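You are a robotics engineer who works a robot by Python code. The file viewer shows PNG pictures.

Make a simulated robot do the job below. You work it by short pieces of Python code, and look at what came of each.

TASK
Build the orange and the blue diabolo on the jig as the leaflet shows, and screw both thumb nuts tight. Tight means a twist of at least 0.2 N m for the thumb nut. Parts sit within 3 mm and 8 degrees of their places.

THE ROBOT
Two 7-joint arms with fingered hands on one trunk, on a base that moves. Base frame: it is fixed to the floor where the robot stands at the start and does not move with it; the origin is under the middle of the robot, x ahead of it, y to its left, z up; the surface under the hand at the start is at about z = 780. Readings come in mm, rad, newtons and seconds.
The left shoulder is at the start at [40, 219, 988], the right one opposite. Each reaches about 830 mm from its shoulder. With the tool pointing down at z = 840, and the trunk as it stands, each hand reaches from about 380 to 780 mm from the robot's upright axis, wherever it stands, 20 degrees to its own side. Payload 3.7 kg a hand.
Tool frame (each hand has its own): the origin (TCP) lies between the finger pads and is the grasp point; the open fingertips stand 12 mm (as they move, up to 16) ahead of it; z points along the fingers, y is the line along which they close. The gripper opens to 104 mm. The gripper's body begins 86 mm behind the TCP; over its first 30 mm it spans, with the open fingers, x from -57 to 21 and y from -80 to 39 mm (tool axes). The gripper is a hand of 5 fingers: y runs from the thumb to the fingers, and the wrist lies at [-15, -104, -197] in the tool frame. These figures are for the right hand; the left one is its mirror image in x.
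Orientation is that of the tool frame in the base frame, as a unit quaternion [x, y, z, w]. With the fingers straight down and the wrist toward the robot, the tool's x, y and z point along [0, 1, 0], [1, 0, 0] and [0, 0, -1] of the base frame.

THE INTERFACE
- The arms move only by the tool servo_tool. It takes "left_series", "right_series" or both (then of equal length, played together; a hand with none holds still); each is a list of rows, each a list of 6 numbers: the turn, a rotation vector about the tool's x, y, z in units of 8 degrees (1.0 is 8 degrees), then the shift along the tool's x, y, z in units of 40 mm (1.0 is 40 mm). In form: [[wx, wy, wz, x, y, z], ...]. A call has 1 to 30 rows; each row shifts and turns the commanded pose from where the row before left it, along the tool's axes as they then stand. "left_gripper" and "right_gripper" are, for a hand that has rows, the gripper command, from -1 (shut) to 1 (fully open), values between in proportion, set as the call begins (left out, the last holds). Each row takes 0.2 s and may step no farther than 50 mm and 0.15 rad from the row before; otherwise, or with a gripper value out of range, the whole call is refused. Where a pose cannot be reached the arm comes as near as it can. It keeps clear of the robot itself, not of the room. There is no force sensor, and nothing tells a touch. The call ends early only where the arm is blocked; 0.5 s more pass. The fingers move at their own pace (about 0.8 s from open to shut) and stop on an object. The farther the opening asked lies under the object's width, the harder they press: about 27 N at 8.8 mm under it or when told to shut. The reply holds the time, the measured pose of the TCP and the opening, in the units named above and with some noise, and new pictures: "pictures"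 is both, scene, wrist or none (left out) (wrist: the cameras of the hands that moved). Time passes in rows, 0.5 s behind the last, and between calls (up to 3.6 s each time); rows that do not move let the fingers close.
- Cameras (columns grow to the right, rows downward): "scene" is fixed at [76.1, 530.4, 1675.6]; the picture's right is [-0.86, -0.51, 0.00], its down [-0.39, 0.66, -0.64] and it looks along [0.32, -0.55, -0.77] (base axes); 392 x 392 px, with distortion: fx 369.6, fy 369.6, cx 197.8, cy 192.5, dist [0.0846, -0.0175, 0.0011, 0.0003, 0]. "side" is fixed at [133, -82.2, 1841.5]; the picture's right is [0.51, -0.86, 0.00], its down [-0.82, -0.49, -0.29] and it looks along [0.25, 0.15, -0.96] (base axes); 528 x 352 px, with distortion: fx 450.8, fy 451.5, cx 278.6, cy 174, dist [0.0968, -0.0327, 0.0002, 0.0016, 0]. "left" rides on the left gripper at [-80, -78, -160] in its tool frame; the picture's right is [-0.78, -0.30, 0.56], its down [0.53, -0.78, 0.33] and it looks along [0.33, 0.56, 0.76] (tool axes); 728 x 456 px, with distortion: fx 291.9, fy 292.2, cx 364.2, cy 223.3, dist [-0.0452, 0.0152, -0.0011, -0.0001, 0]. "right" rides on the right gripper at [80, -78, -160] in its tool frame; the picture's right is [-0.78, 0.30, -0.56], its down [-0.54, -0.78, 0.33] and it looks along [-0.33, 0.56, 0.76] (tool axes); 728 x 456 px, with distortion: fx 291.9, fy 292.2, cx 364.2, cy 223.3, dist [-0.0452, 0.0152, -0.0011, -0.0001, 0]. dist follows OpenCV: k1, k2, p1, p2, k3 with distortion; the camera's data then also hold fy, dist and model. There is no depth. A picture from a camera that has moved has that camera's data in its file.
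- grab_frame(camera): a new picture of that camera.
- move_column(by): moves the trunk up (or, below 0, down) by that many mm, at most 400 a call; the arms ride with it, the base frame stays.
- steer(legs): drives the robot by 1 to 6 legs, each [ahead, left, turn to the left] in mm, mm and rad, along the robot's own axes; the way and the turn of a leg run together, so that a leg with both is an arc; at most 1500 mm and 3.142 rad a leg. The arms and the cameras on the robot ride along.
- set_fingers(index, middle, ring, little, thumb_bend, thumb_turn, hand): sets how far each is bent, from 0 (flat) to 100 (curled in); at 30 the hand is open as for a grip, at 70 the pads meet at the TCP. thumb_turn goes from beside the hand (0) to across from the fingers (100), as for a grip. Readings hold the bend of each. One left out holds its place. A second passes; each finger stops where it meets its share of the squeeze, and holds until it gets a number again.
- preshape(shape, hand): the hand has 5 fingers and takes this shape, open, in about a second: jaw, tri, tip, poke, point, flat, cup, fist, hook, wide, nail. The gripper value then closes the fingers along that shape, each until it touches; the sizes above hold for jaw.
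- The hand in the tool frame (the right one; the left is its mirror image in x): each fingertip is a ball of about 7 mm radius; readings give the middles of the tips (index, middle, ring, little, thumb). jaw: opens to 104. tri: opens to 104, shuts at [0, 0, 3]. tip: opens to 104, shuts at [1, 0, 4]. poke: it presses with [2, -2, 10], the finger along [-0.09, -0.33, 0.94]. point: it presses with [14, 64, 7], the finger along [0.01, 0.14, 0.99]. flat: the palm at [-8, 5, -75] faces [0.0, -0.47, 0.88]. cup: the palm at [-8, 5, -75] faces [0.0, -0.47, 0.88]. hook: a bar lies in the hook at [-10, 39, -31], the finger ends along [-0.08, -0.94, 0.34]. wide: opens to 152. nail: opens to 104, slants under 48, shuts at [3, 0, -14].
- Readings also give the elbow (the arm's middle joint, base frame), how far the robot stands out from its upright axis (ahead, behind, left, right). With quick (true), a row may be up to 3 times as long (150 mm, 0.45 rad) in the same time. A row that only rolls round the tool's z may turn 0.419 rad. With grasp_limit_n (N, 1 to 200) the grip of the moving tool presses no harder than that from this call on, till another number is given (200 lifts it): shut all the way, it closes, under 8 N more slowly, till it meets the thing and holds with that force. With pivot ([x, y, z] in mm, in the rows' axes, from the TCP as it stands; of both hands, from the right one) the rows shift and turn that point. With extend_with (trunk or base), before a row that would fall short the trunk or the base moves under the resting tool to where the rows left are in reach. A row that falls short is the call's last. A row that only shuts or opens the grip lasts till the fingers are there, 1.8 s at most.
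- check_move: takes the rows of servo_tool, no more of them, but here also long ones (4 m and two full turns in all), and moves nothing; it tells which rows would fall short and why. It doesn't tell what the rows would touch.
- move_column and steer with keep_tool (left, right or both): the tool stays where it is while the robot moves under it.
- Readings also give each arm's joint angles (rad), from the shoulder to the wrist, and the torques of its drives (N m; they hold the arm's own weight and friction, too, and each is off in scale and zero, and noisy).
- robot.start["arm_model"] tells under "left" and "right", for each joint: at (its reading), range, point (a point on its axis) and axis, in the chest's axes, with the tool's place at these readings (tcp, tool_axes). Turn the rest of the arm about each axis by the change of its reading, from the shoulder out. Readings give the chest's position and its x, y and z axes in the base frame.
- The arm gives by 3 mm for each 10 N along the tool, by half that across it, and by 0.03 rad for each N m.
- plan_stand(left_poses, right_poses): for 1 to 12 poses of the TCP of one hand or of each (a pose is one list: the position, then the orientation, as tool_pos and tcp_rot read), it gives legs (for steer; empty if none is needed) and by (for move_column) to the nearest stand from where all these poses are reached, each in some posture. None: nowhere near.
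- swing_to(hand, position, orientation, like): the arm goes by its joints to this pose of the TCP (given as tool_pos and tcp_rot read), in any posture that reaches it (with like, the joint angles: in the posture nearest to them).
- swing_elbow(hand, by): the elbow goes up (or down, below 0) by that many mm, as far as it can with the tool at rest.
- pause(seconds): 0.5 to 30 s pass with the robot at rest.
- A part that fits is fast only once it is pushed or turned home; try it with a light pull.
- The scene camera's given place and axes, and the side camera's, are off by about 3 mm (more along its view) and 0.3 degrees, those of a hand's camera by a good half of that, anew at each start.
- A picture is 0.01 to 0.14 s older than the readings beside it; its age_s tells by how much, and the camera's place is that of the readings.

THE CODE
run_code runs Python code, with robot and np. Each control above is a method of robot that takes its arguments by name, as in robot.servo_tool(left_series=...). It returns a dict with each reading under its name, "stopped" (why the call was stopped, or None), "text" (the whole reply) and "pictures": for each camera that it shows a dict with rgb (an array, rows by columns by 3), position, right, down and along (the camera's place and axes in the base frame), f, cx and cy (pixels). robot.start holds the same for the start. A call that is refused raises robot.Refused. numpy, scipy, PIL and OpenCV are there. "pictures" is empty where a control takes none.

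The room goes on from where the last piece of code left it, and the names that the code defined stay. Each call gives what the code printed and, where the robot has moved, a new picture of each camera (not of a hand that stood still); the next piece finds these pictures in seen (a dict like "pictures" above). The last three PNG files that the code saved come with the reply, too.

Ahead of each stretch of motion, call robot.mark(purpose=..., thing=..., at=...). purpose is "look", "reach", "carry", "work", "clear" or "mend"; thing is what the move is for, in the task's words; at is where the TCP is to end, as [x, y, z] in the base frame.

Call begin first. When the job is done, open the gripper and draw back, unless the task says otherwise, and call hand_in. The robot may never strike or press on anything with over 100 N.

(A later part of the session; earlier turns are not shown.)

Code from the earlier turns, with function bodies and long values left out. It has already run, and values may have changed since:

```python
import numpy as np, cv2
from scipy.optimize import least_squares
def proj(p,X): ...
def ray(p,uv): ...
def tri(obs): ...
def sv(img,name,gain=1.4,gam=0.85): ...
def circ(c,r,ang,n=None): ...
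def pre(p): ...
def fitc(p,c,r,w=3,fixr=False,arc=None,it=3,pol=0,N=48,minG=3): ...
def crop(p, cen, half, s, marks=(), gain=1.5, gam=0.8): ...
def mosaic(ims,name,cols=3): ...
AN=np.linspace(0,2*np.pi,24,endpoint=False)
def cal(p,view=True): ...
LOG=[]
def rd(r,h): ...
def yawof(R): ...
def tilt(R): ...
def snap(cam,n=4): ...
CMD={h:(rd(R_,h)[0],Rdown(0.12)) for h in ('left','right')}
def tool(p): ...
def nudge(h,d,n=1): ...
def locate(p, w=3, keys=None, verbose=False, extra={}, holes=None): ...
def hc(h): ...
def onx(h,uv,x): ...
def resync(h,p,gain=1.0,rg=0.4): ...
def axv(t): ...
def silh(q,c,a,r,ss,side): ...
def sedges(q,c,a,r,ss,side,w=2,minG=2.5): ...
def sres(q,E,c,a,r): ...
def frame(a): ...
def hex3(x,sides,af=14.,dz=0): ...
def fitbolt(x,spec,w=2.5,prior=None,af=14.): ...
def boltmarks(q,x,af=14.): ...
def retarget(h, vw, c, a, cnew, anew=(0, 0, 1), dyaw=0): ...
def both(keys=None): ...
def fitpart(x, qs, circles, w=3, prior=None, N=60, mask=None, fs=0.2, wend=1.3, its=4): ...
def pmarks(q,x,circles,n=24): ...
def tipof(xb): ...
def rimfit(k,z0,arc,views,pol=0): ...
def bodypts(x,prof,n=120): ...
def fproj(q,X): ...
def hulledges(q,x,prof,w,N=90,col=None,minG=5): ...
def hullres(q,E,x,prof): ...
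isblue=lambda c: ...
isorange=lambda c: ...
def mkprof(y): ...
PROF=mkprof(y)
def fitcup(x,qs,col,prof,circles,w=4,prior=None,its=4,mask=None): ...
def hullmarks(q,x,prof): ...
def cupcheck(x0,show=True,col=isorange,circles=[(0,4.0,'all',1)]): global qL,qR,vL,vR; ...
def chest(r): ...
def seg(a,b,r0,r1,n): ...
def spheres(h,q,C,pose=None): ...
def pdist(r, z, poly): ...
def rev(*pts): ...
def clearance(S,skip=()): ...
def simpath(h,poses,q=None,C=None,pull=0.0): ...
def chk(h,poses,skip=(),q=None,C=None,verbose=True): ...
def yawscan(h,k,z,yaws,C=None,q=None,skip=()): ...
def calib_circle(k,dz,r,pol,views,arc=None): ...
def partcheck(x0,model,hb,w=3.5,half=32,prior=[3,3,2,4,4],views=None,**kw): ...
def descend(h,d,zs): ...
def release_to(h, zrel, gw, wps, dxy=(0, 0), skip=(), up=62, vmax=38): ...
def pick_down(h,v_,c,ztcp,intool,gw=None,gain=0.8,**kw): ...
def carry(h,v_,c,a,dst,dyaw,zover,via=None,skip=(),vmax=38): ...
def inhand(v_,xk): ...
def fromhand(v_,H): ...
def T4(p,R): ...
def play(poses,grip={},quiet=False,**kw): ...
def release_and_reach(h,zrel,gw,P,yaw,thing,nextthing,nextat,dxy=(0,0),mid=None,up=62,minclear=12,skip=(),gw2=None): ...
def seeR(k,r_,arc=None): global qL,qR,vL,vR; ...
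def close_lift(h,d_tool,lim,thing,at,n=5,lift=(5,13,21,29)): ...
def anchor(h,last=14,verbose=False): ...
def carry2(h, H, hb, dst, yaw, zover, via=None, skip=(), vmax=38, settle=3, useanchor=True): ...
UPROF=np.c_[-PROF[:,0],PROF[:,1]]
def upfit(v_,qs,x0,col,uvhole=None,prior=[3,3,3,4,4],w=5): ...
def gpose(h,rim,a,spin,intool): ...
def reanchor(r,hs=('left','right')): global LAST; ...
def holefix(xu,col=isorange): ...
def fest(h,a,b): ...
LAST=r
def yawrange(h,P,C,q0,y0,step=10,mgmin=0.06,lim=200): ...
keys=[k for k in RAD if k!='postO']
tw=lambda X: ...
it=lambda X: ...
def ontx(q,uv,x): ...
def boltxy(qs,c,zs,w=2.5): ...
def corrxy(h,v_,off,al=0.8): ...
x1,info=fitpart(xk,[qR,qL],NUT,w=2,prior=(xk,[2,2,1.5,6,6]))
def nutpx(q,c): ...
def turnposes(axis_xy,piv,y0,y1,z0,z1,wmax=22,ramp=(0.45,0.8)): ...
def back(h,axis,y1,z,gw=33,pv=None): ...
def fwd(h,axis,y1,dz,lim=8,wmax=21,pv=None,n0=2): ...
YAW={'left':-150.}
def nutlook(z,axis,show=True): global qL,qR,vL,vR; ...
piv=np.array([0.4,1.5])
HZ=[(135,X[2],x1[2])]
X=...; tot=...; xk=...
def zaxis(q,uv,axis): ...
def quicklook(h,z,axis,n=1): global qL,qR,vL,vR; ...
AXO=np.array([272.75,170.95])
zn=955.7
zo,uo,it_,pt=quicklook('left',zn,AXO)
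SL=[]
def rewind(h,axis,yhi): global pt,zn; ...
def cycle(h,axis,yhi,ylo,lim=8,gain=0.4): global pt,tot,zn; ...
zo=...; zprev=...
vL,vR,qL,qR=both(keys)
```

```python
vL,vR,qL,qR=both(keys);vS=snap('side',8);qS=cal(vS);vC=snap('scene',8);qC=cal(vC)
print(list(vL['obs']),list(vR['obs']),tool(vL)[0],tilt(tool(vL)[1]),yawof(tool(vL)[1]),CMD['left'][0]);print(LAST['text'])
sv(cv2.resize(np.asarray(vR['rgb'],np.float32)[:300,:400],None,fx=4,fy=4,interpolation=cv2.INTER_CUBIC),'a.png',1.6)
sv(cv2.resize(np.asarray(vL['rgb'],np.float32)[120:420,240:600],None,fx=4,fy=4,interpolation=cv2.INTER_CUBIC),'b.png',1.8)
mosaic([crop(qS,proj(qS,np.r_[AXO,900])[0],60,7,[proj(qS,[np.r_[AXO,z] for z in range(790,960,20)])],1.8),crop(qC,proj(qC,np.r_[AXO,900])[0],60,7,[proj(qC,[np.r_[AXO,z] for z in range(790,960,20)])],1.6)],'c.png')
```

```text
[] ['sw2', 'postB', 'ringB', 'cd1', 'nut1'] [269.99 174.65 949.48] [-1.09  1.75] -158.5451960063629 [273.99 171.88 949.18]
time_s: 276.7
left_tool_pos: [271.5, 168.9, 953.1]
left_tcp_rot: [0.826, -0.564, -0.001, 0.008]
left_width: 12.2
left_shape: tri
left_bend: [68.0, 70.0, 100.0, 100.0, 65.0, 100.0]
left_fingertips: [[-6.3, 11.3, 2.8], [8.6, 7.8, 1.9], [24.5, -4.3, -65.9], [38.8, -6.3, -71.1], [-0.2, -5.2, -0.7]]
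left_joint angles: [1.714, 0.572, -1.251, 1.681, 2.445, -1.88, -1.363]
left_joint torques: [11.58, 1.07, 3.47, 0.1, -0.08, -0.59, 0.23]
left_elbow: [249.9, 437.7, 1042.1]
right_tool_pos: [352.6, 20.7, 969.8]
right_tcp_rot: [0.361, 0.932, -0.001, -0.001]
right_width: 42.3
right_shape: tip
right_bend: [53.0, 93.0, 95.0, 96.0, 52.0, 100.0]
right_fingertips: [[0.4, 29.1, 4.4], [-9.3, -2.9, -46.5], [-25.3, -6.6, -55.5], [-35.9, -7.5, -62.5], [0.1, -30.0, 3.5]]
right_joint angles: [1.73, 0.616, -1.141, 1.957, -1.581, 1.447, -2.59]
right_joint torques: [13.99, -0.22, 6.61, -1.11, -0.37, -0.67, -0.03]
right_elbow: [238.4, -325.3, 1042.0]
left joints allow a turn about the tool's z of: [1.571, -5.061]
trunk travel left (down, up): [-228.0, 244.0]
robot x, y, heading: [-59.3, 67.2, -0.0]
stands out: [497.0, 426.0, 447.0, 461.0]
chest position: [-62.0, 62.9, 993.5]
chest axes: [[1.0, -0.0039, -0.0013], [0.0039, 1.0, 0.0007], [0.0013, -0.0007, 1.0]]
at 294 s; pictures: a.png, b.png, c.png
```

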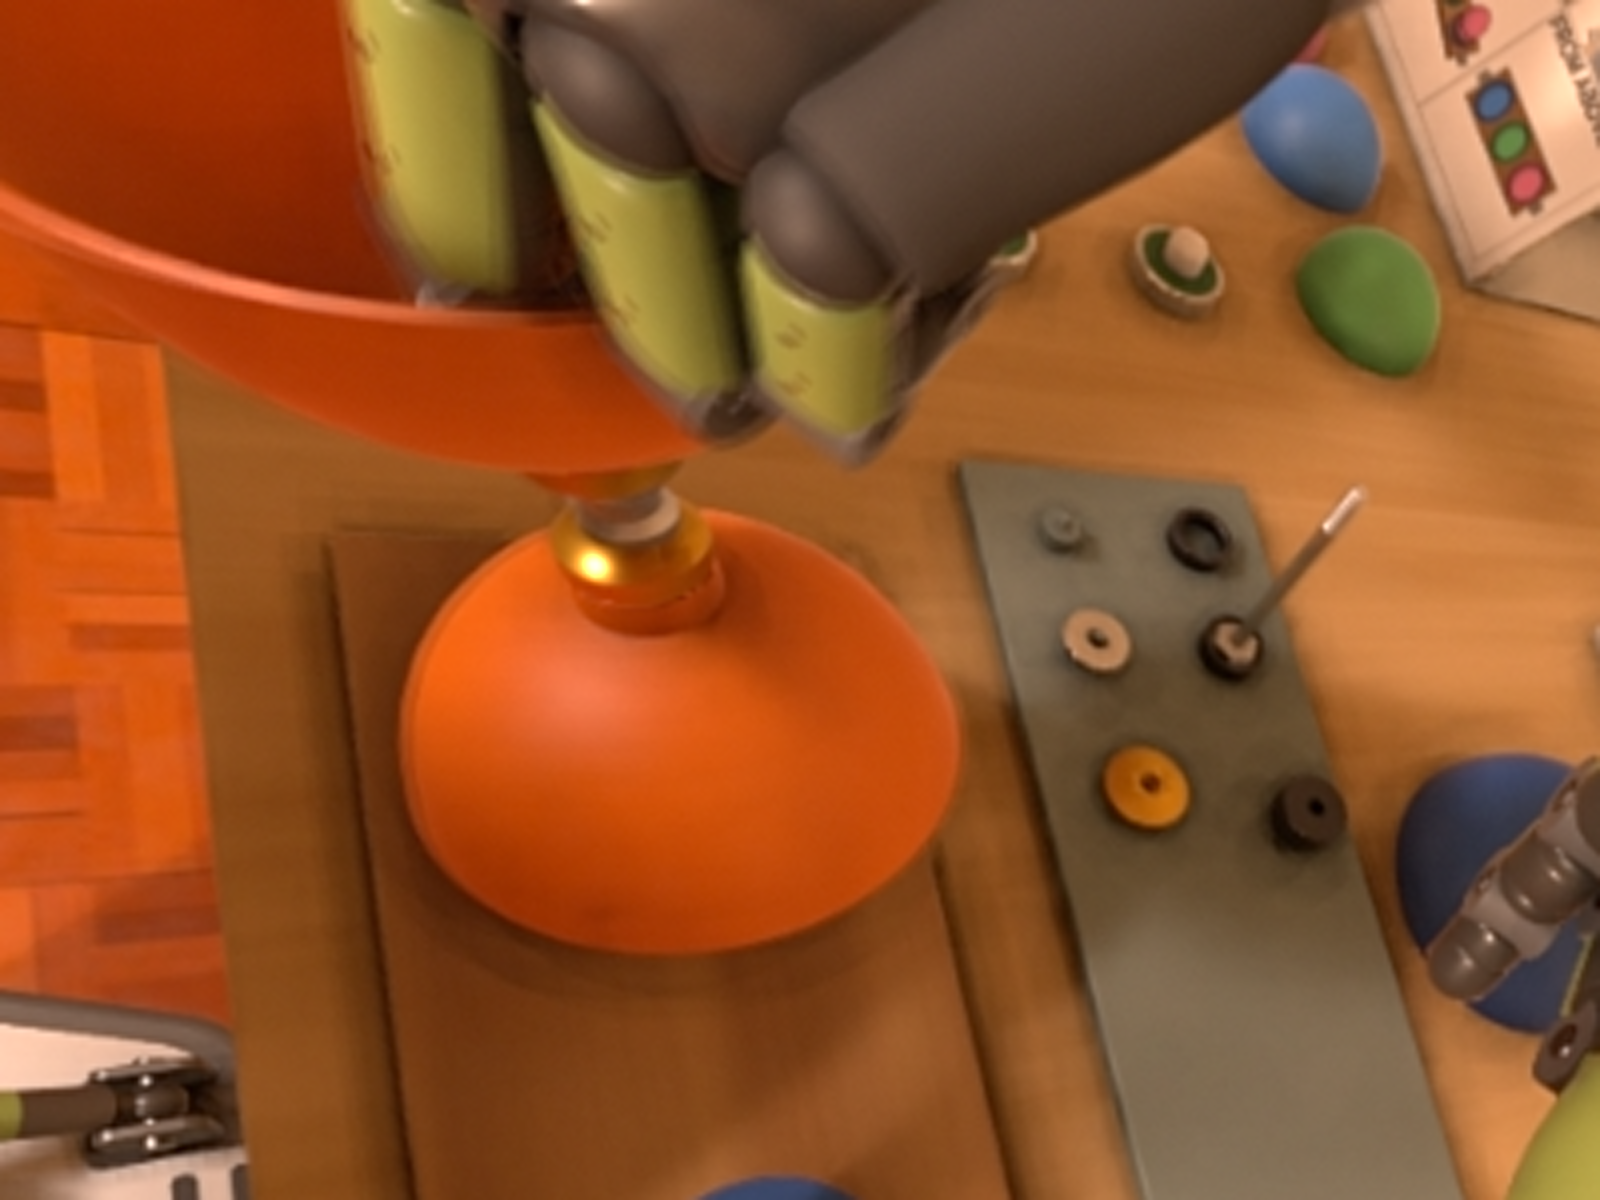

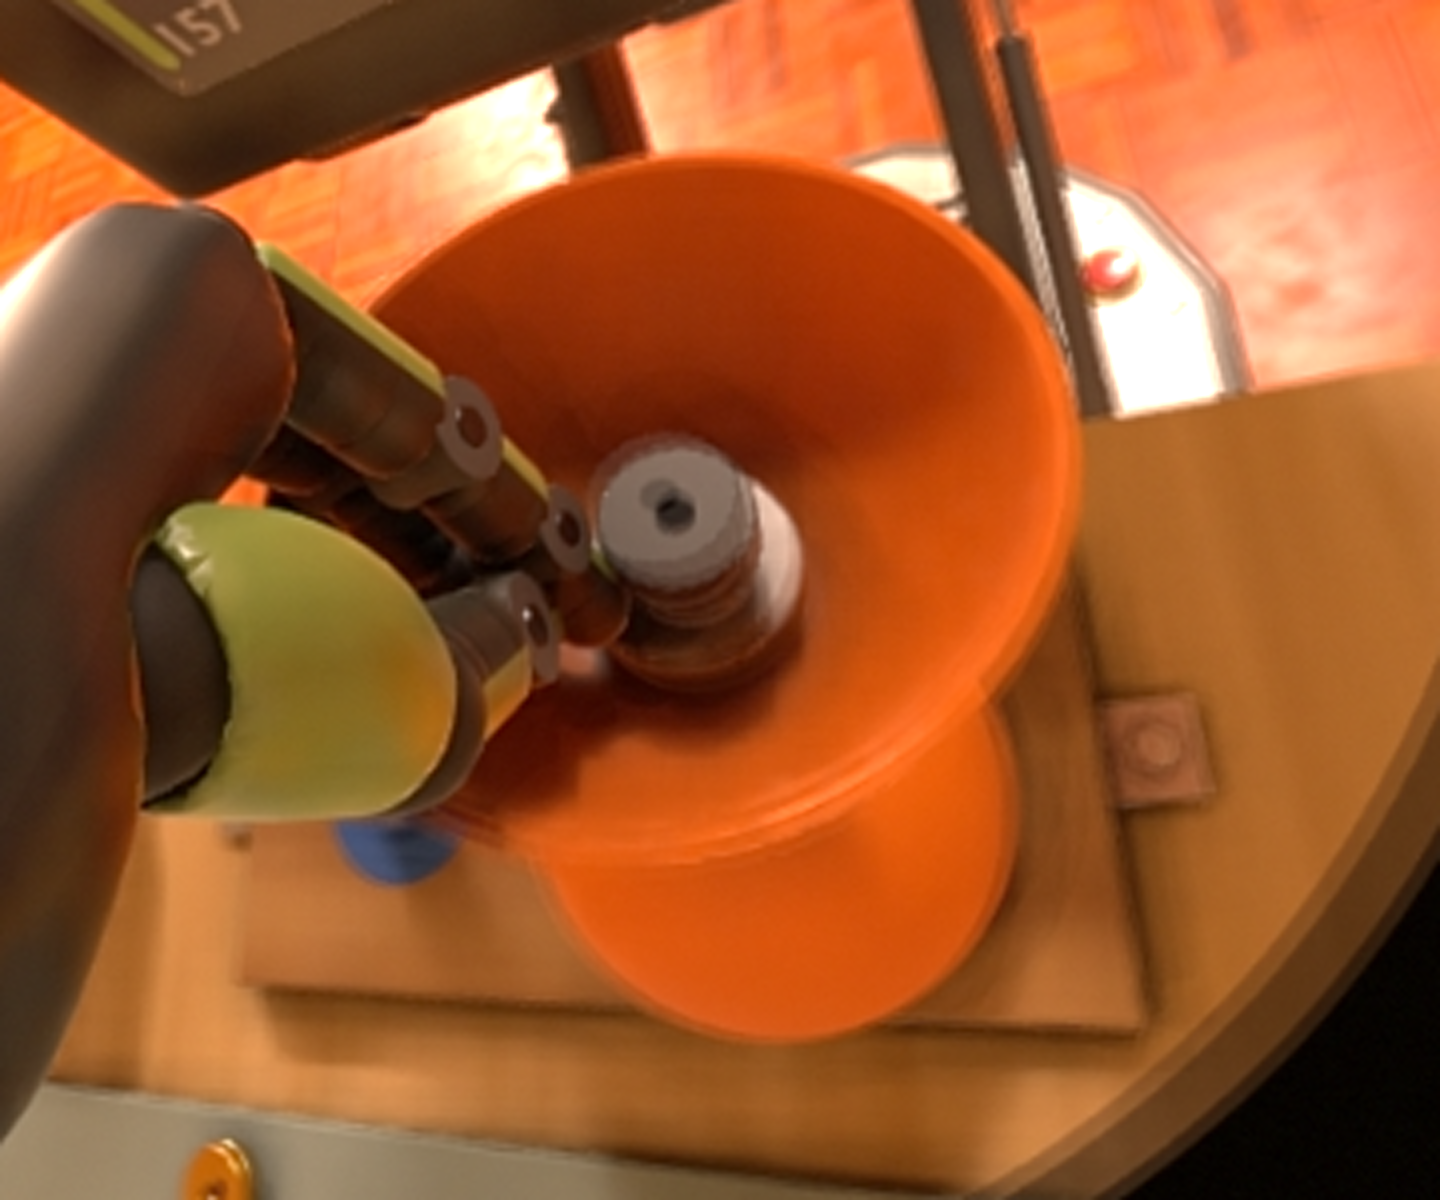

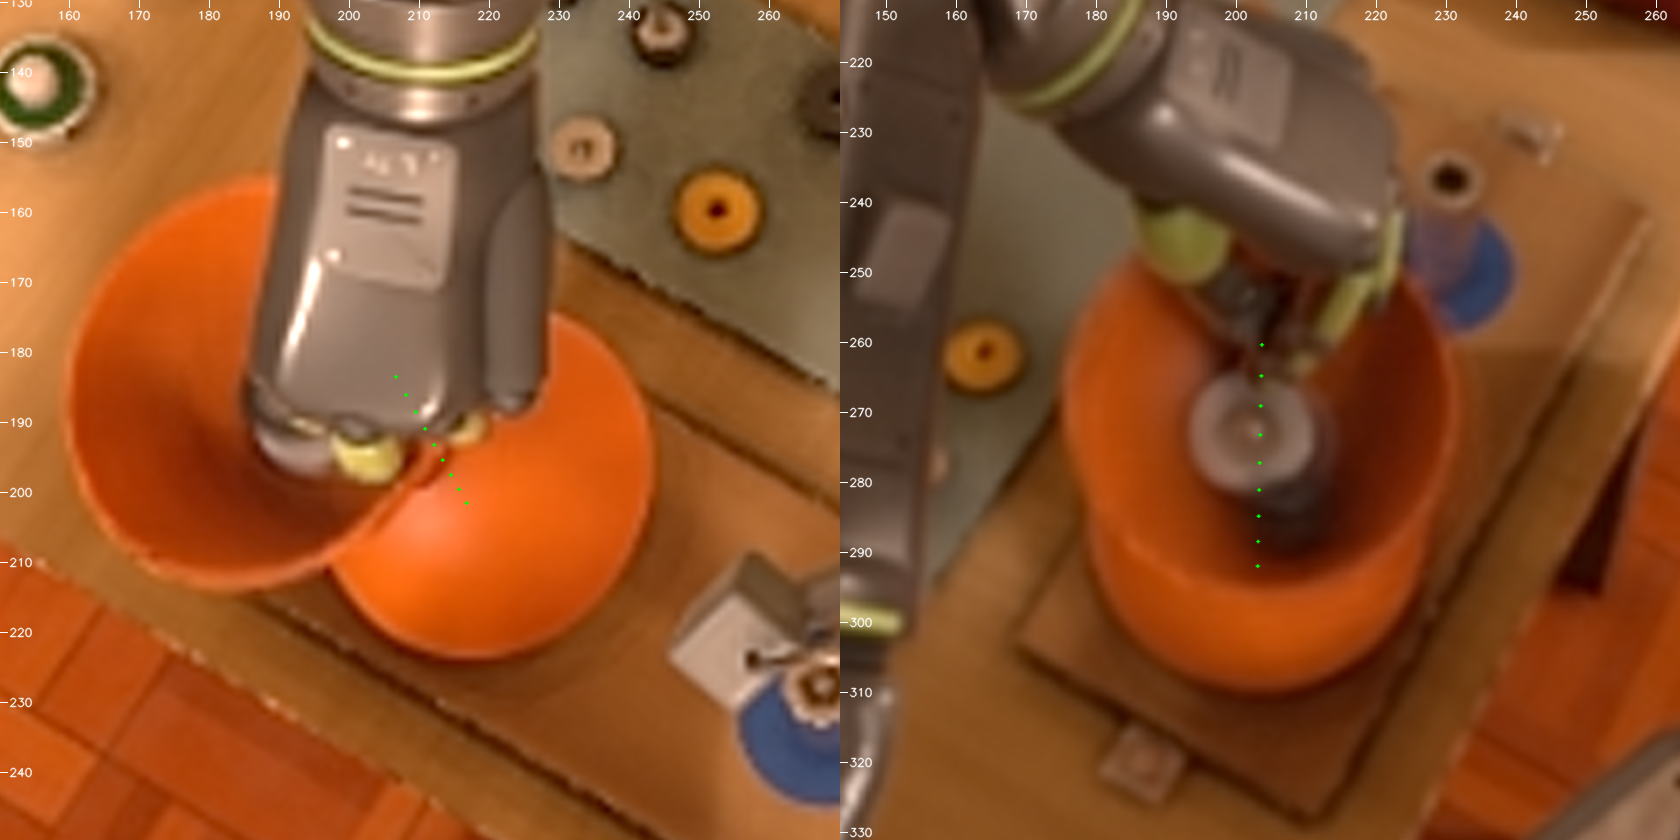

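```python
vR=snap('right',1);vL=snap('left',1);vS=snap('side',1);vC=snap('scene',1)
locate(vR,keys=keys);vL['dv']=np.zeros(6);pre(vL);qR=cal(vR);qL=cal(vL);qS=cal(vS);qC=cal(vC)
print(tool(vL)[0],tilt(tool(vL)[1]),yawof(tool(vL)[1]))
print(PROF[[0,-1]])
DU=33.4
def diares(x,H):
    xu=np.r_[x[:3]+DU*axv(x[3:5]),x[3:5]]
    return np.concatenate([hullres(q,E,x if k==0 else xu,PROF if k==0 else UPROF) for q,k,E in H])
def fitdia(x,qs,col,ws=(10,6,3,2,1.5)):
    x=np.array(x,float)
    for w in ws:
        xu=np.r_[x[:3]+DU*axv(x[3:5]),x[3:5]];H=[]
        for q in qs:
            ww=max(1.5,w*(1 if q['cam'] in('left','right') else 0.45))
            H+=[(q,0,hulledges(q,x,PROF,ww,col=col)),(q,1,hulledges(q,xu,UPROF,ww,col=col))]
        o=least_squares(lambda y:diares(y,H),x,loss='cauchy',f_scale=max(.3,w/6));x=o.x
    return x,[(q['cam'],k,len(E[0])) for q,k,E in H],np.median(abs(o.fun))
def diashow(x,qs,name='a.png'):
    xu=np.r_[x[:3]+DU*axv(x[3:5]),x[3:5]];a=axv(x[3:5]);ims=[]
    for q in qs:
        h_=140 if q['cam'] in('left','right') else 56
        ims.append(crop(q,proj(q,x[:3]+17*a)[0],h_,420/h_,hullmarks(q,x,PROF)+hullmarks(q,xu,UPROF)+[proj(q,circ(x[:3]+73*a,12.5,AN,a))],1.6))
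    mosaic(ims,name,cols=2)
Xn,e=tri([(qL,np.array([408.,247.])),(qC,np.array([207.5,283.]))]);print('nut top',Xn,e)
a0=Xn-np.r_[AXO,855];a0/=np.linalg.norm(a0);x0=np.r_[Xn-73*a0,np.degrees(np.arctan(a0[:2]/a0[2]))];print(x0)
xd,info,e=fitdia(x0,[qR,qL,qS,qC],isorange);print(xd,info,e);a=axv(xd[3:5])
print('tilt',np.degrees(np.arccos(a[2])),'dir',np.degrees(np.arctan2(a[1],a[0])),'head top',xd[:3]-24*a,'nut top',xd[:3]+73*a)
diashow(xd,[qR,qL,qS,qC])
```

```text
[273.56 170.29 952.49] [-0.24 -0.06] -158.34210516013738
[[-61.43  59.73]
 [ -9.    13.97]]
nut top [245.6  184.54 924.4 ] [ 2.55 -0.13  3.55 -6.7 ]
[271.77 171.44 857.52 -21.36  11.08]
[269.51 177.45 879.24  -5.93  11.56] [('right', 0, 74), ('right', 1, 22), ('left', 0, 40), ('left', 1, 26), ('side', 0, 52), ('side', 1, 32), ('scene', 0, 49), ('scene', 1, 31)] 0.2114833076426521
tilt 12.917892223185236 dir 116.90940804944583 head top [271.94 172.66 855.85] nut top [262.12 192.   950.39]
at 299 s; pictures: a.png
```

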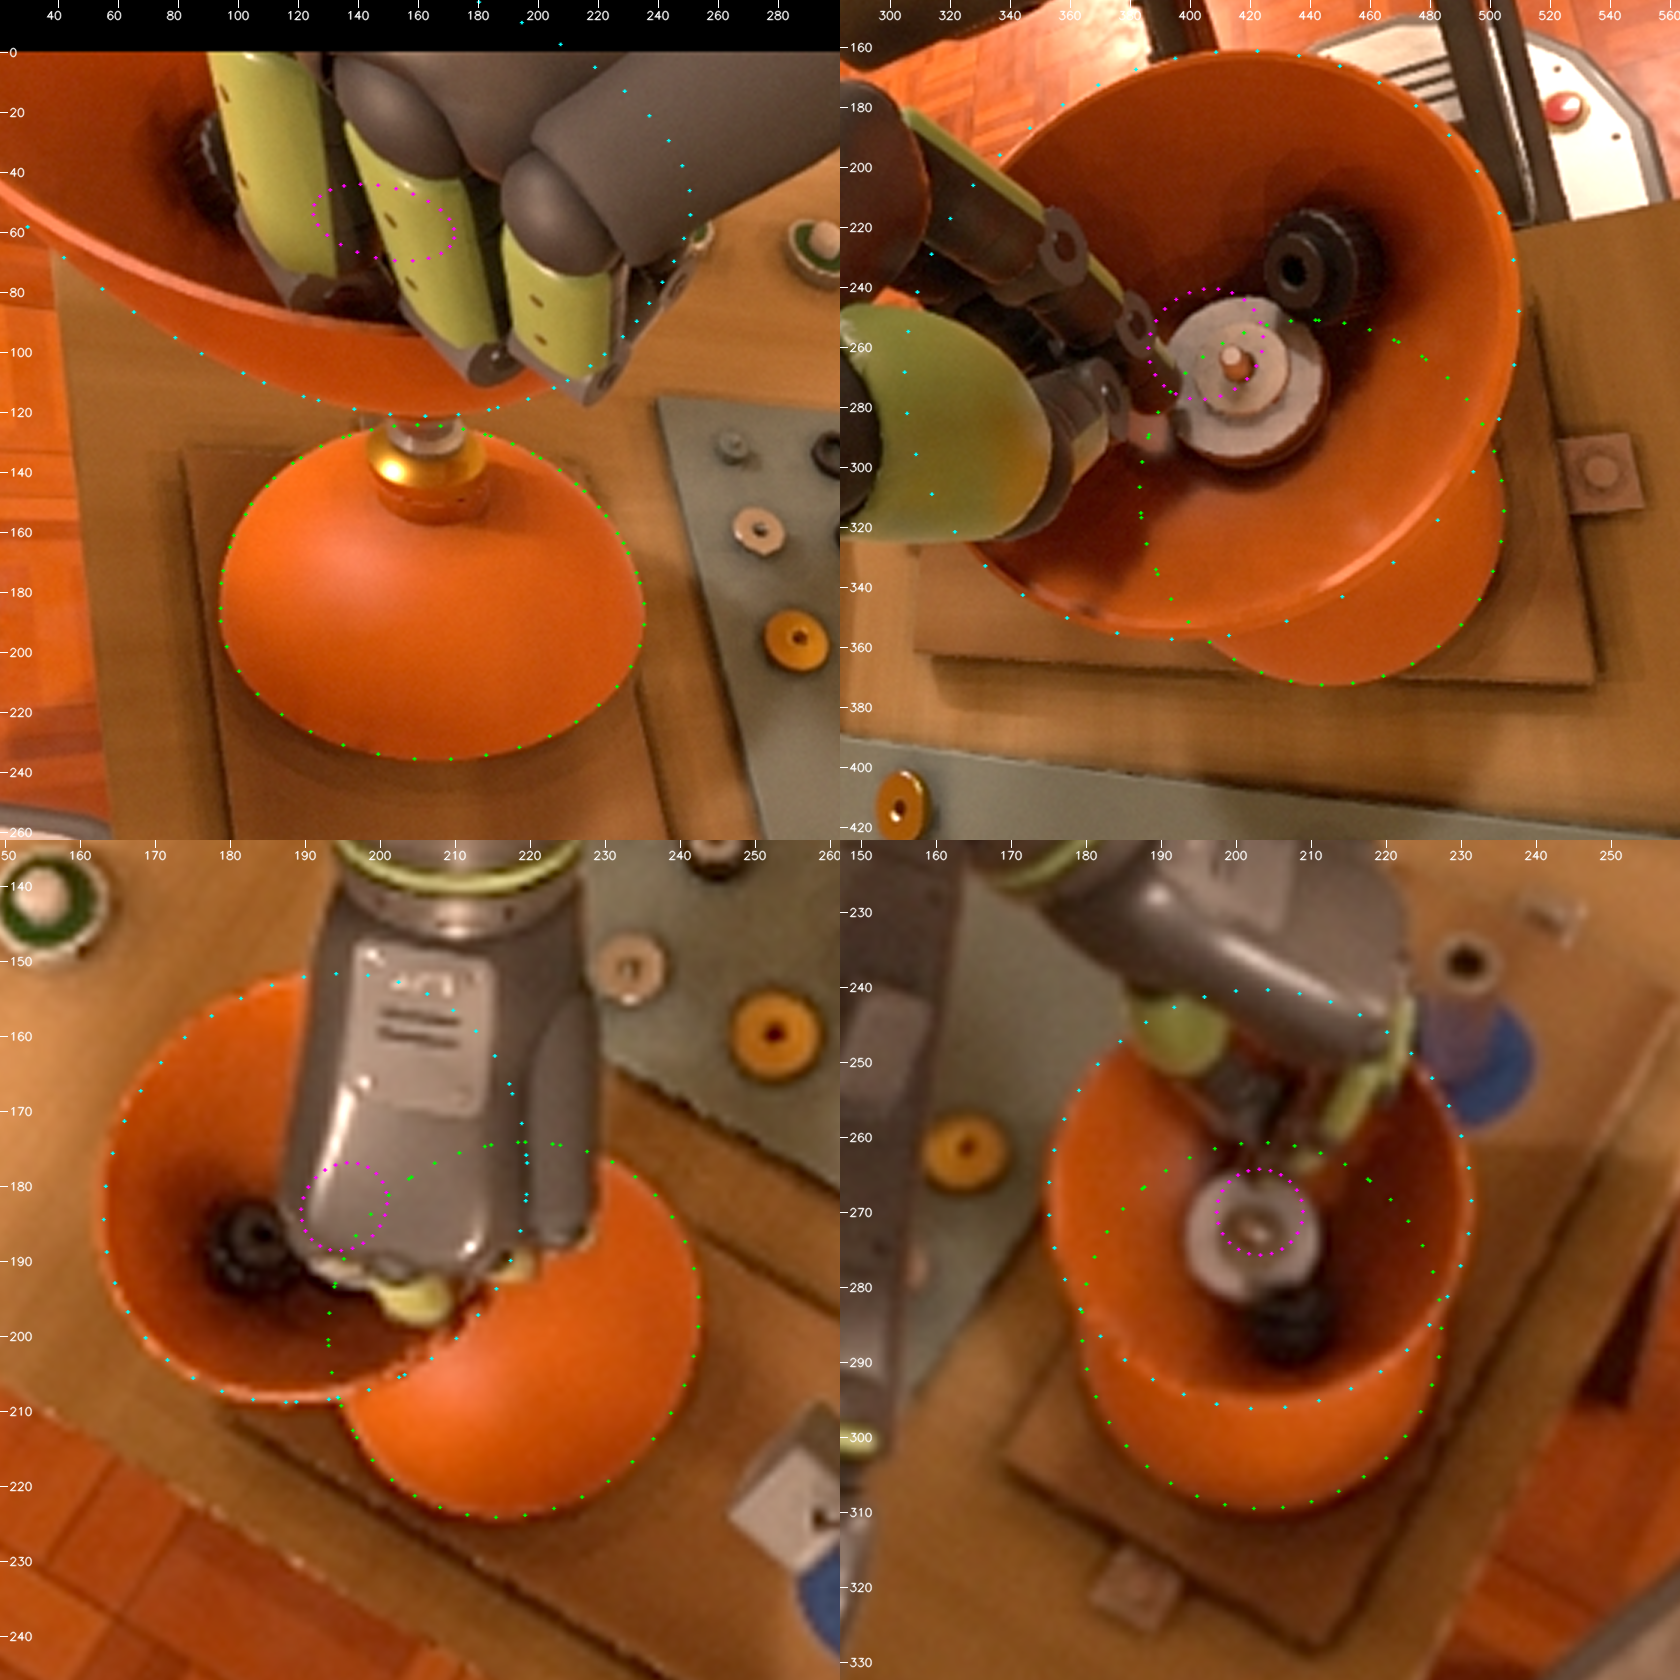

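```python
r=robot.pause(seconds=0.5);LAST=r;LOG.append({k:v for k,v in r.items() if k!='pictures'})
print(r['text'][:700]);print(np.mean(SL[:-1],0),np.std(SL[:-1],0));print(SL[-2])
vR=snap('right',1);vL=snap('left',1);vS=snap('side',1);vC=snap('scene',1)
locate(vR,keys=keys);vL['dv']=np.zeros(6);pre(vL);qR=cal(vR);qL=cal(vL);qS=cal(vS);qC=cal(vC);T=tool(vL);print(T[0],tilt(T[1]),yawof(T[1]))
xd,info,e=fitdia(xd,[qR,qL,qS,qC],isorange,ws=(6,3,2,1.5));a=axv(xd[3:5])
print(xd,e,'tilt',np.degrees(np.arccos(a[2])),'dir',np.degrees(np.arctan2(a[1],a[0])),'head top',xd[:3]-24*a)
xl,i1=fitcup(xd,[qR,qL,qS,qC],isorange,PROF,[],w=2);print('lower',xl,i1)
xu0=np.r_[xd[:3]+DU*a,xd[3:5]];xu,i2=fitcup(xu0,[qR,qL,qS,qC],isorange,UPROF,[],w=4);print('upper',xu,i2)
INNER=np.array([[14.6,0],[14.6,17]]+[[h_+0.0,r_-3.5/np.cos(np.arctan(np.gradient(UPROF[:,1],UPROF[:,0])[i]))] for i,(h_,r_) in list(enumerate(UPROF))[::-1] if h_>20])
CUPP=np.r_[UPROF[:,::-1],[[14,0],[-1,0],[-1,14.6]],INNER[1:,::-1]]
def cupdist(xu,S):
    a=axv(xu[3:5]);d=S[:,:3]-xu[:3];h_=d@a;r_=np.linalg.norm(d-np.outer(h_,a),axis=1);return pdist(r_,h_,CUPP)-S[:,3],r_,h_
FS=np.array([[-6,11,3,7],[8.6,8,2,7],[0,-5,-1,9],[-6,24,-8,7],[9,22,-8,7],[-6,38,-28,8],[10,37,-28,8],[0,-25,-15,10],[25,12,-38,8],[38,8,-48,8]],float)
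S=FS.copy();S[:,:3]=FS[:,:3]@T[1].T+T[0];print(cupdist(xu,S))
mosaic([crop(qR,(140,80),110,4,[proj(qR,S[:,:3])]+hullmarks(qR,xu,UPROF),1.8),crop(qL,(400,260),110,4,[proj(qL,S[:,:3])]+hullmarks(qL,xu,UPROF),1.8)],'a.png')
```

```text
time_s: 303.4
left_tool_pos: [273.5, 169.6, 952.0]
left_tcp_rot: [0.828, -0.561, -0.001, 0.001]
left_width: 0.1
left_shape: tri
left_bend: [71.0, 73.0, 100.0, 100.0, 73.0, 100.0]
left_fingertips: [[-10.2, 0.8, 3.5], [9.6, -1.6, 1.6], [24.4, -4.0, -64.8], [37.1, -5.5, -70.9], [-1.6, 5.9, -0.7]]
left_joint angles: [1.719, 0.571, -1.257, 1.681, 2.438, -1.881, -1.354]
left_joint torques: [11.31, 1.52, 3.48, -0.02, -0.22, 0.02, 0.06]
left_elbow: [249.0, 436.9, 1041.9]
right_tool_pos: [352.7, 21.0, 970.0]
right_tcp_rot: [0.361, 0.932, -0.001, -0.001]
right_width: 42.4
right_shape: tip
right_bend: [53.0, 93.0, 95.0, 96.0, 52.0, 100.0]
right_fingertips: [[0.4, 29.1, 4.4], [-9.3, -2.9, -46.5], [-25.3
[13.81  0.82  5.1  -0.31  0.61  0.26  0.07] [0.51 0.42 0.34 0.23 0.08 0.08 0.03]
[14.09, 0.6, 5.1, -0.33, 0.57, 0.41, 0.05]
[273.37 170.22 952.86] [-0.3  -0.02] -158.36117141499764
[269.34 177.63 879.01  -6.49  11.78] 0.2021536291003727 tilt 13.366289712726266 dir 118.61158188067073 head top [272.   172.76 855.66]
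lower [269.34 176.69 879.27  -6.5   10.78] [(60, -0.09, 0.11), (40, -0.01, 0.1), (45, -0.09, 0.1), (47, -0.2, 0.2)]
upper [266.5  188.11 910.92  -7.06   8.5 ] [(23, -0.01, 0.19), (41, -0.11, 0.18), (38, 0.0, 0.5), (33, -0.1, 0.3)]
(array([10.82,  1.02,  7.17, 12.42,  1.4 ,  7.27, -2.77,  1.87,  1.77, 13.33]), array([21.99, 35.1 , 27.56, 30.7 , 41.65, 42.7 , 53.14, 40.38, 58.53, 72.69]), array([36.57, 34.7 , 38.38, 48.19, 45.33, 68.71, 65.72, 50.84, 71.2 , 78.38]))
at 305 s; pictures: scene, side, a.png
```

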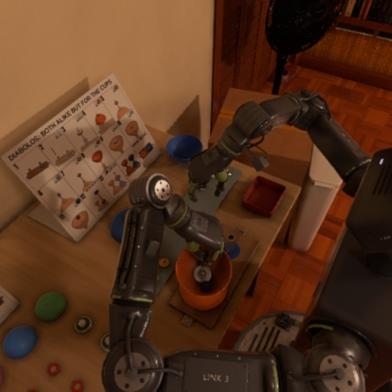

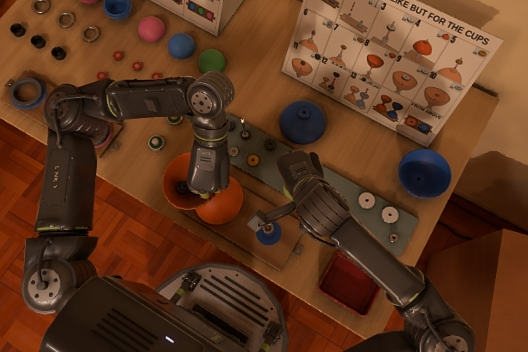

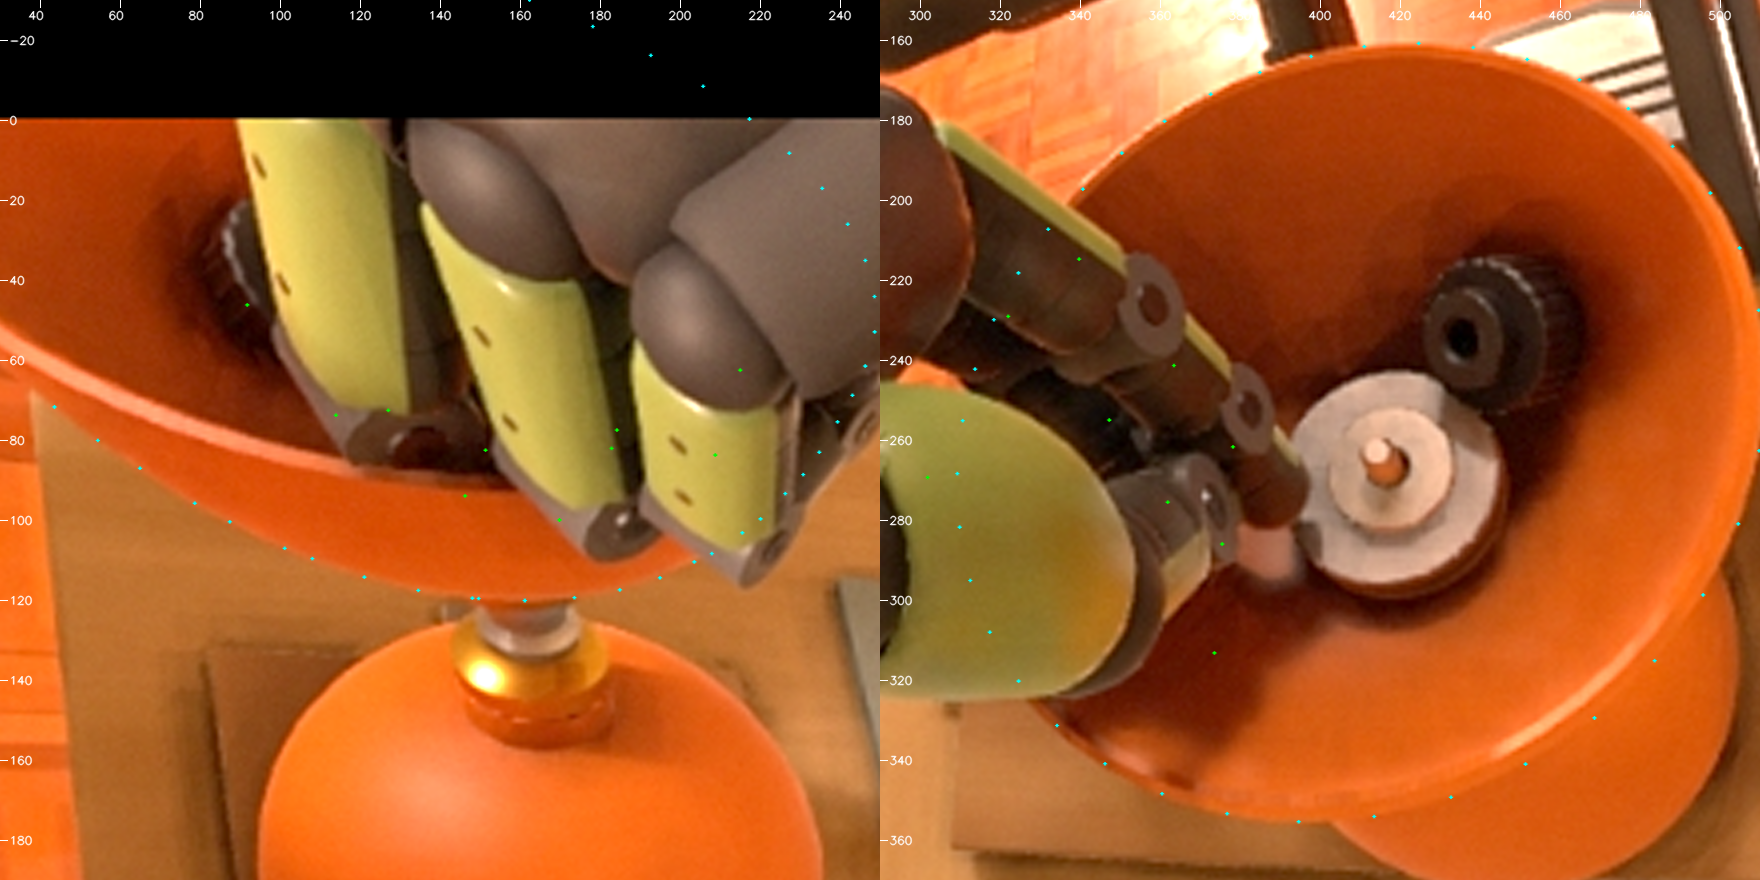

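```python
robot.mark(purpose='mend',thing='orange diabolo',at=[283,152,962])
def dialook(x,col=isorange,ws=(8,4,2,1.5),show=True):
    global vR,vL,qR,qL,qS,qC,T
    vR=snap('right',1);vL=snap('left',1);vS=snap('side',1);vC=snap('scene',1)
    locate(vR,keys=keys);locate(vL,keys=keys);qR=cal(vR);qL=cal(vL);qS=cal(vS);qC=cal(vC);T=tool(vL)
    x,info,e=fitdia(x,[qR,qL,qS,qC],col,ws=ws);a=axv(x[3:5])
    print('tcp',T[0],'dia',x,'e %.2f tilt %.1f dir %.0f'%(e,np.degrees(np.arccos(a[2])),np.degrees(np.arctan2(a[1],a[0]))),'head top',x[:3]-24*a)
    if show: diashow(x,[qR,qL,qS,qC])
    return x
u=np.array([0.48,-0.88,0]);p0,R=CMD['left']
play({'left':[(p0+u*s+[0,0,z],R) for s,z in((1.5,1.5),(3.5,3),(6,4))]});print(LAST['left_joint torques'])
xd=dialook(xd)
```

```text
left pos [275.4 163.7 952.5] yaw -158.4 tilt [-0.25  0.03] err [-1.47 -2.9  -0.68] w 0.1 q [ 1.72  0.55 -1.26  1.66  2.43 -1.88 -1.35]
   tips [[-8.1, -0.2, 2.8], [9.6, -2.7, 0.4], [24.4, -4.0, -64.8], [37.1, -5.5, -70.9], [0.4, 5.1, -0.8]] bend [72.0, 73.0, 100.0, 100.0, 74.0, 100.0]
[13.71, 0.9, 5.1, -0.22, 0.62, 0.36, 0.12]
tcp [277.28 163.74 951.84] dia [270.6  175.27 879.85  -3.71   8.03] e 0.21 tilt 8.8 dir 115 head top [272.14 171.92 856.14]
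at 307 s; pictures: scene, left, side, a.png
```

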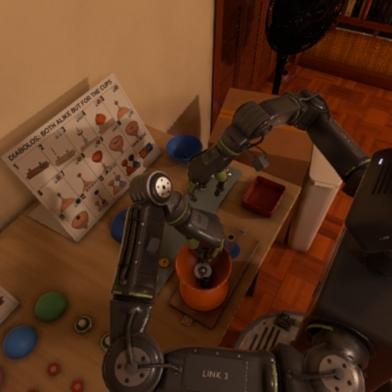

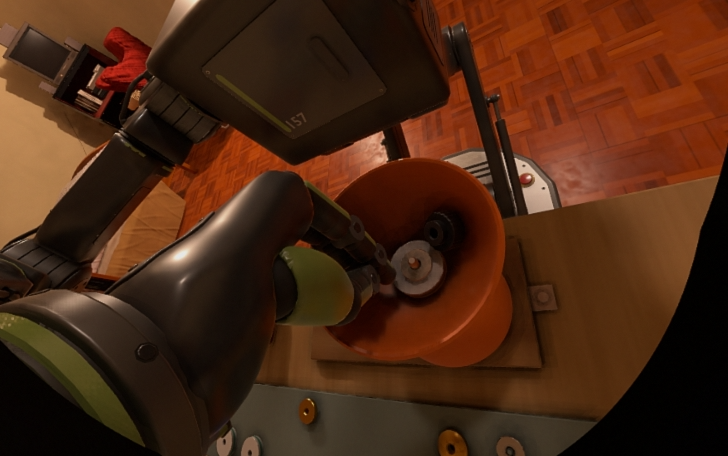

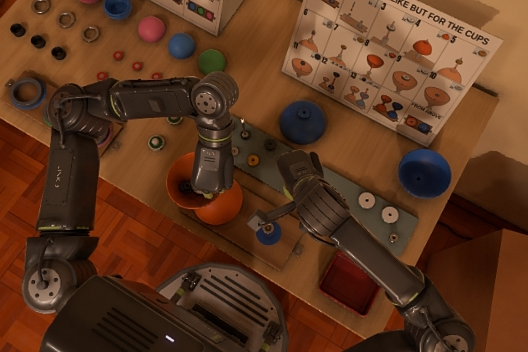

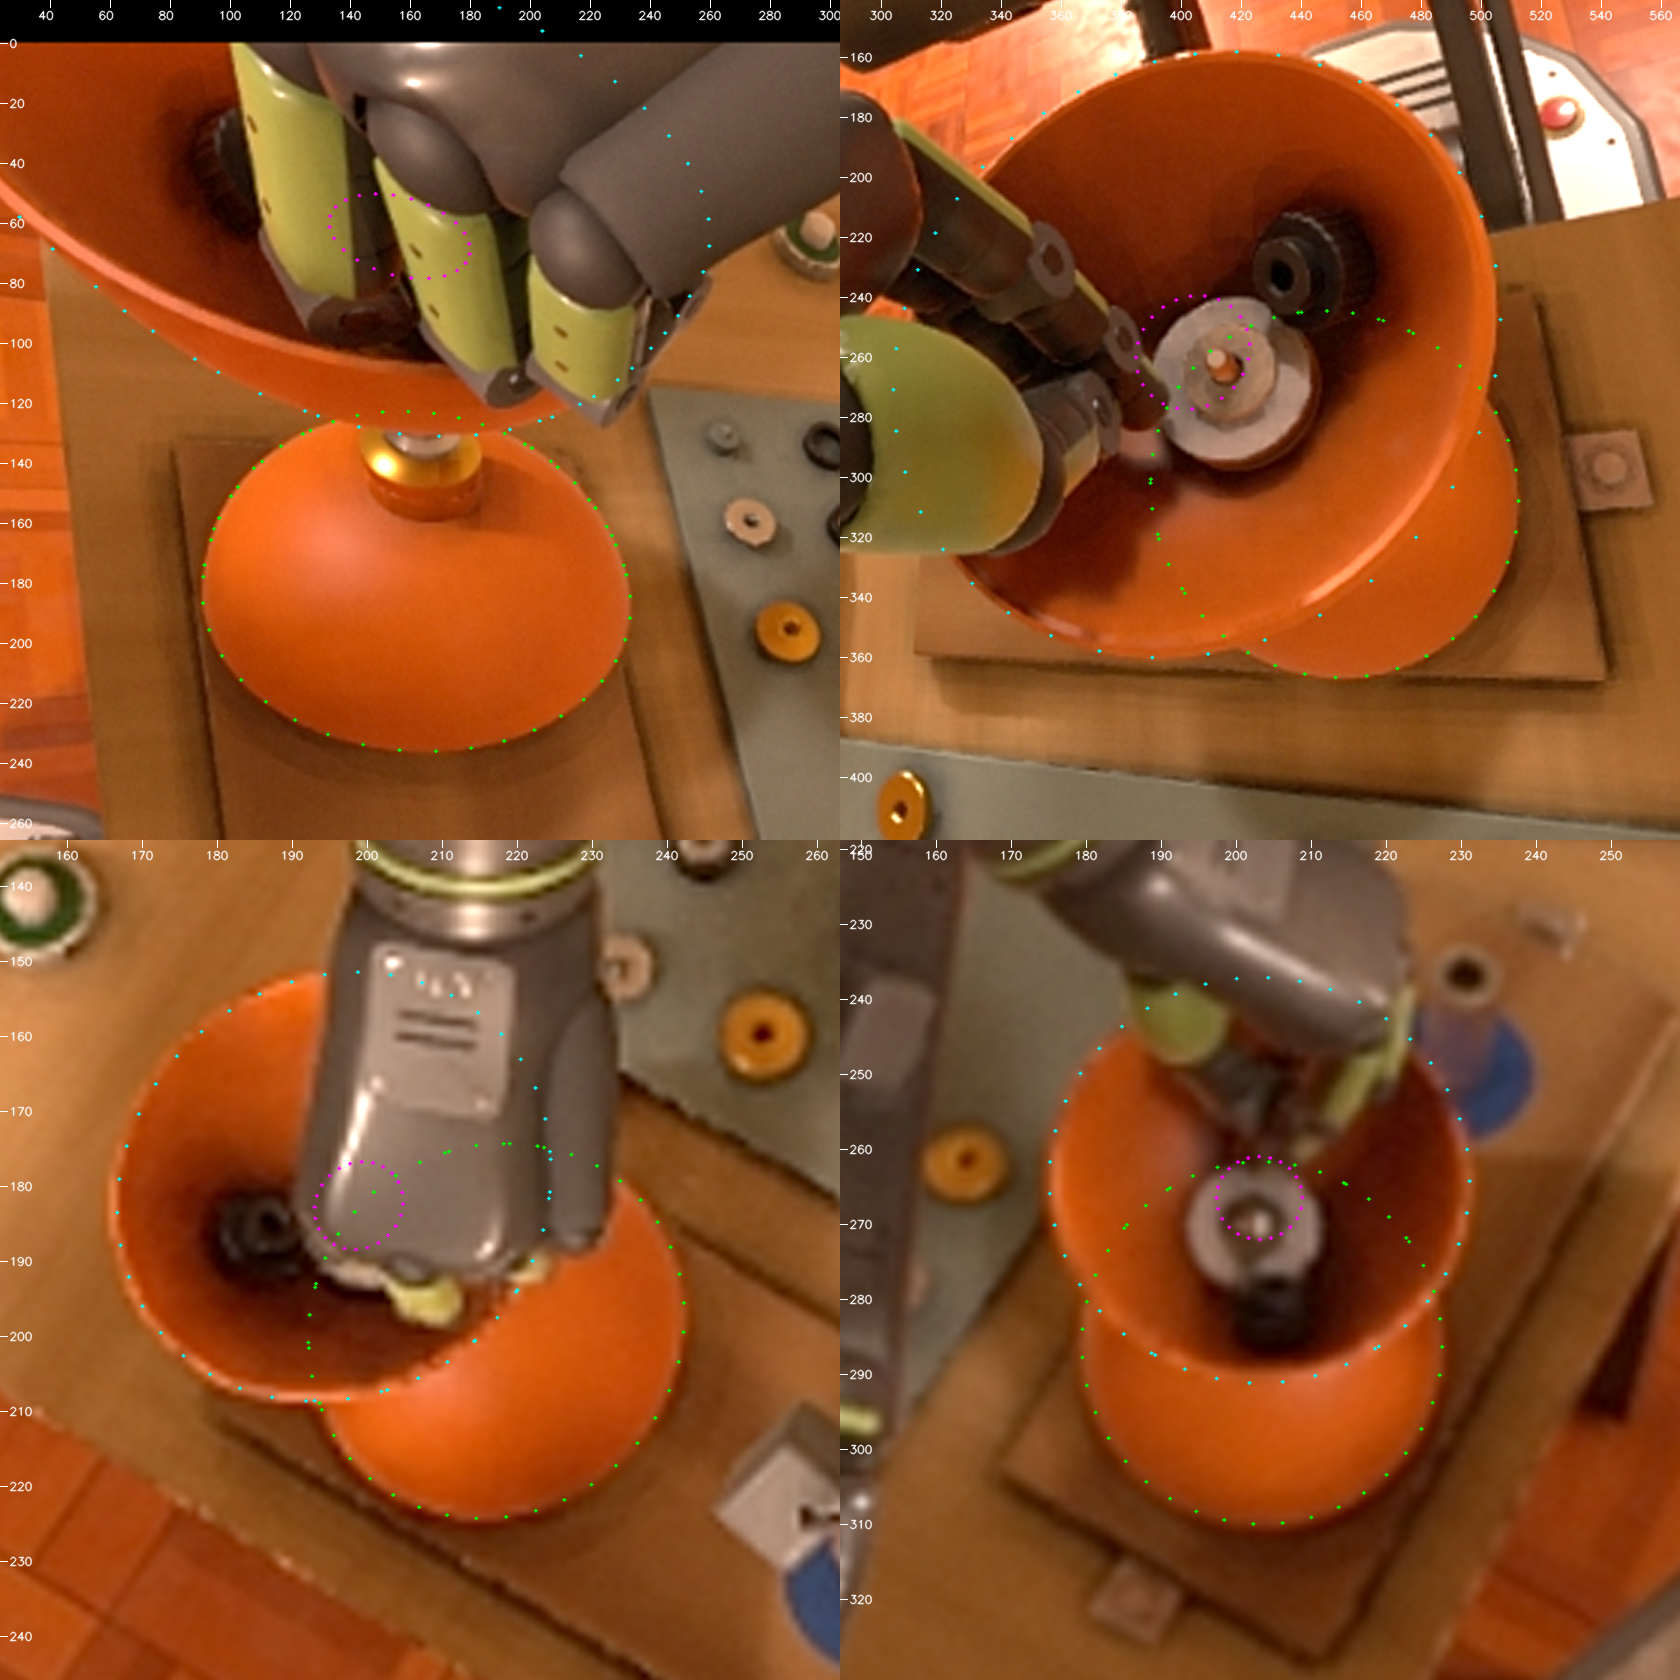

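```python
u=np.array([0.43,-0.90,0]);p0,R=CMD['left']
play({'left':[(p0+u*s+[0,0,z],R) for s,z in((2,0.5),(5,1),(8,1.5),(11,2),(13.5,2.5))]});print(LAST['left_joint torques'])
xd=dialook(np.r_[272.3,171.5,879.5,-0.5,1.5])
```

```text
left pos [282.3 154.2 954.2] yaw -158.4 tilt [-0.16 -0.03] err [-0.38 -0.25 -1.48] w 0.1 q [ 1.72  0.51 -1.26  1.62  2.42 -1.88 -1.35]
   tips [[-7.5, 0.0, 1.4], [9.6, -2.7, 0.4], [24.9, -4.0, -65.7], [37.1, -5.5, -70.9], [0.4, 5.1, -0.8]] bend [72.0, 73.0, 100.0, 100.0, 74.0, 100.0]
[14.01, 0.54, 5.37, -0.69, 0.63, 0.26, 0.07]
tcp [282.51 153.96 954.09] dia [271.99 171.08 878.43  -0.27  -0.82] e 0.24 tilt 0.9 dir -108 head top [272.1  171.43 854.43]
at 309 s; pictures: scene, left, side, a.png
```

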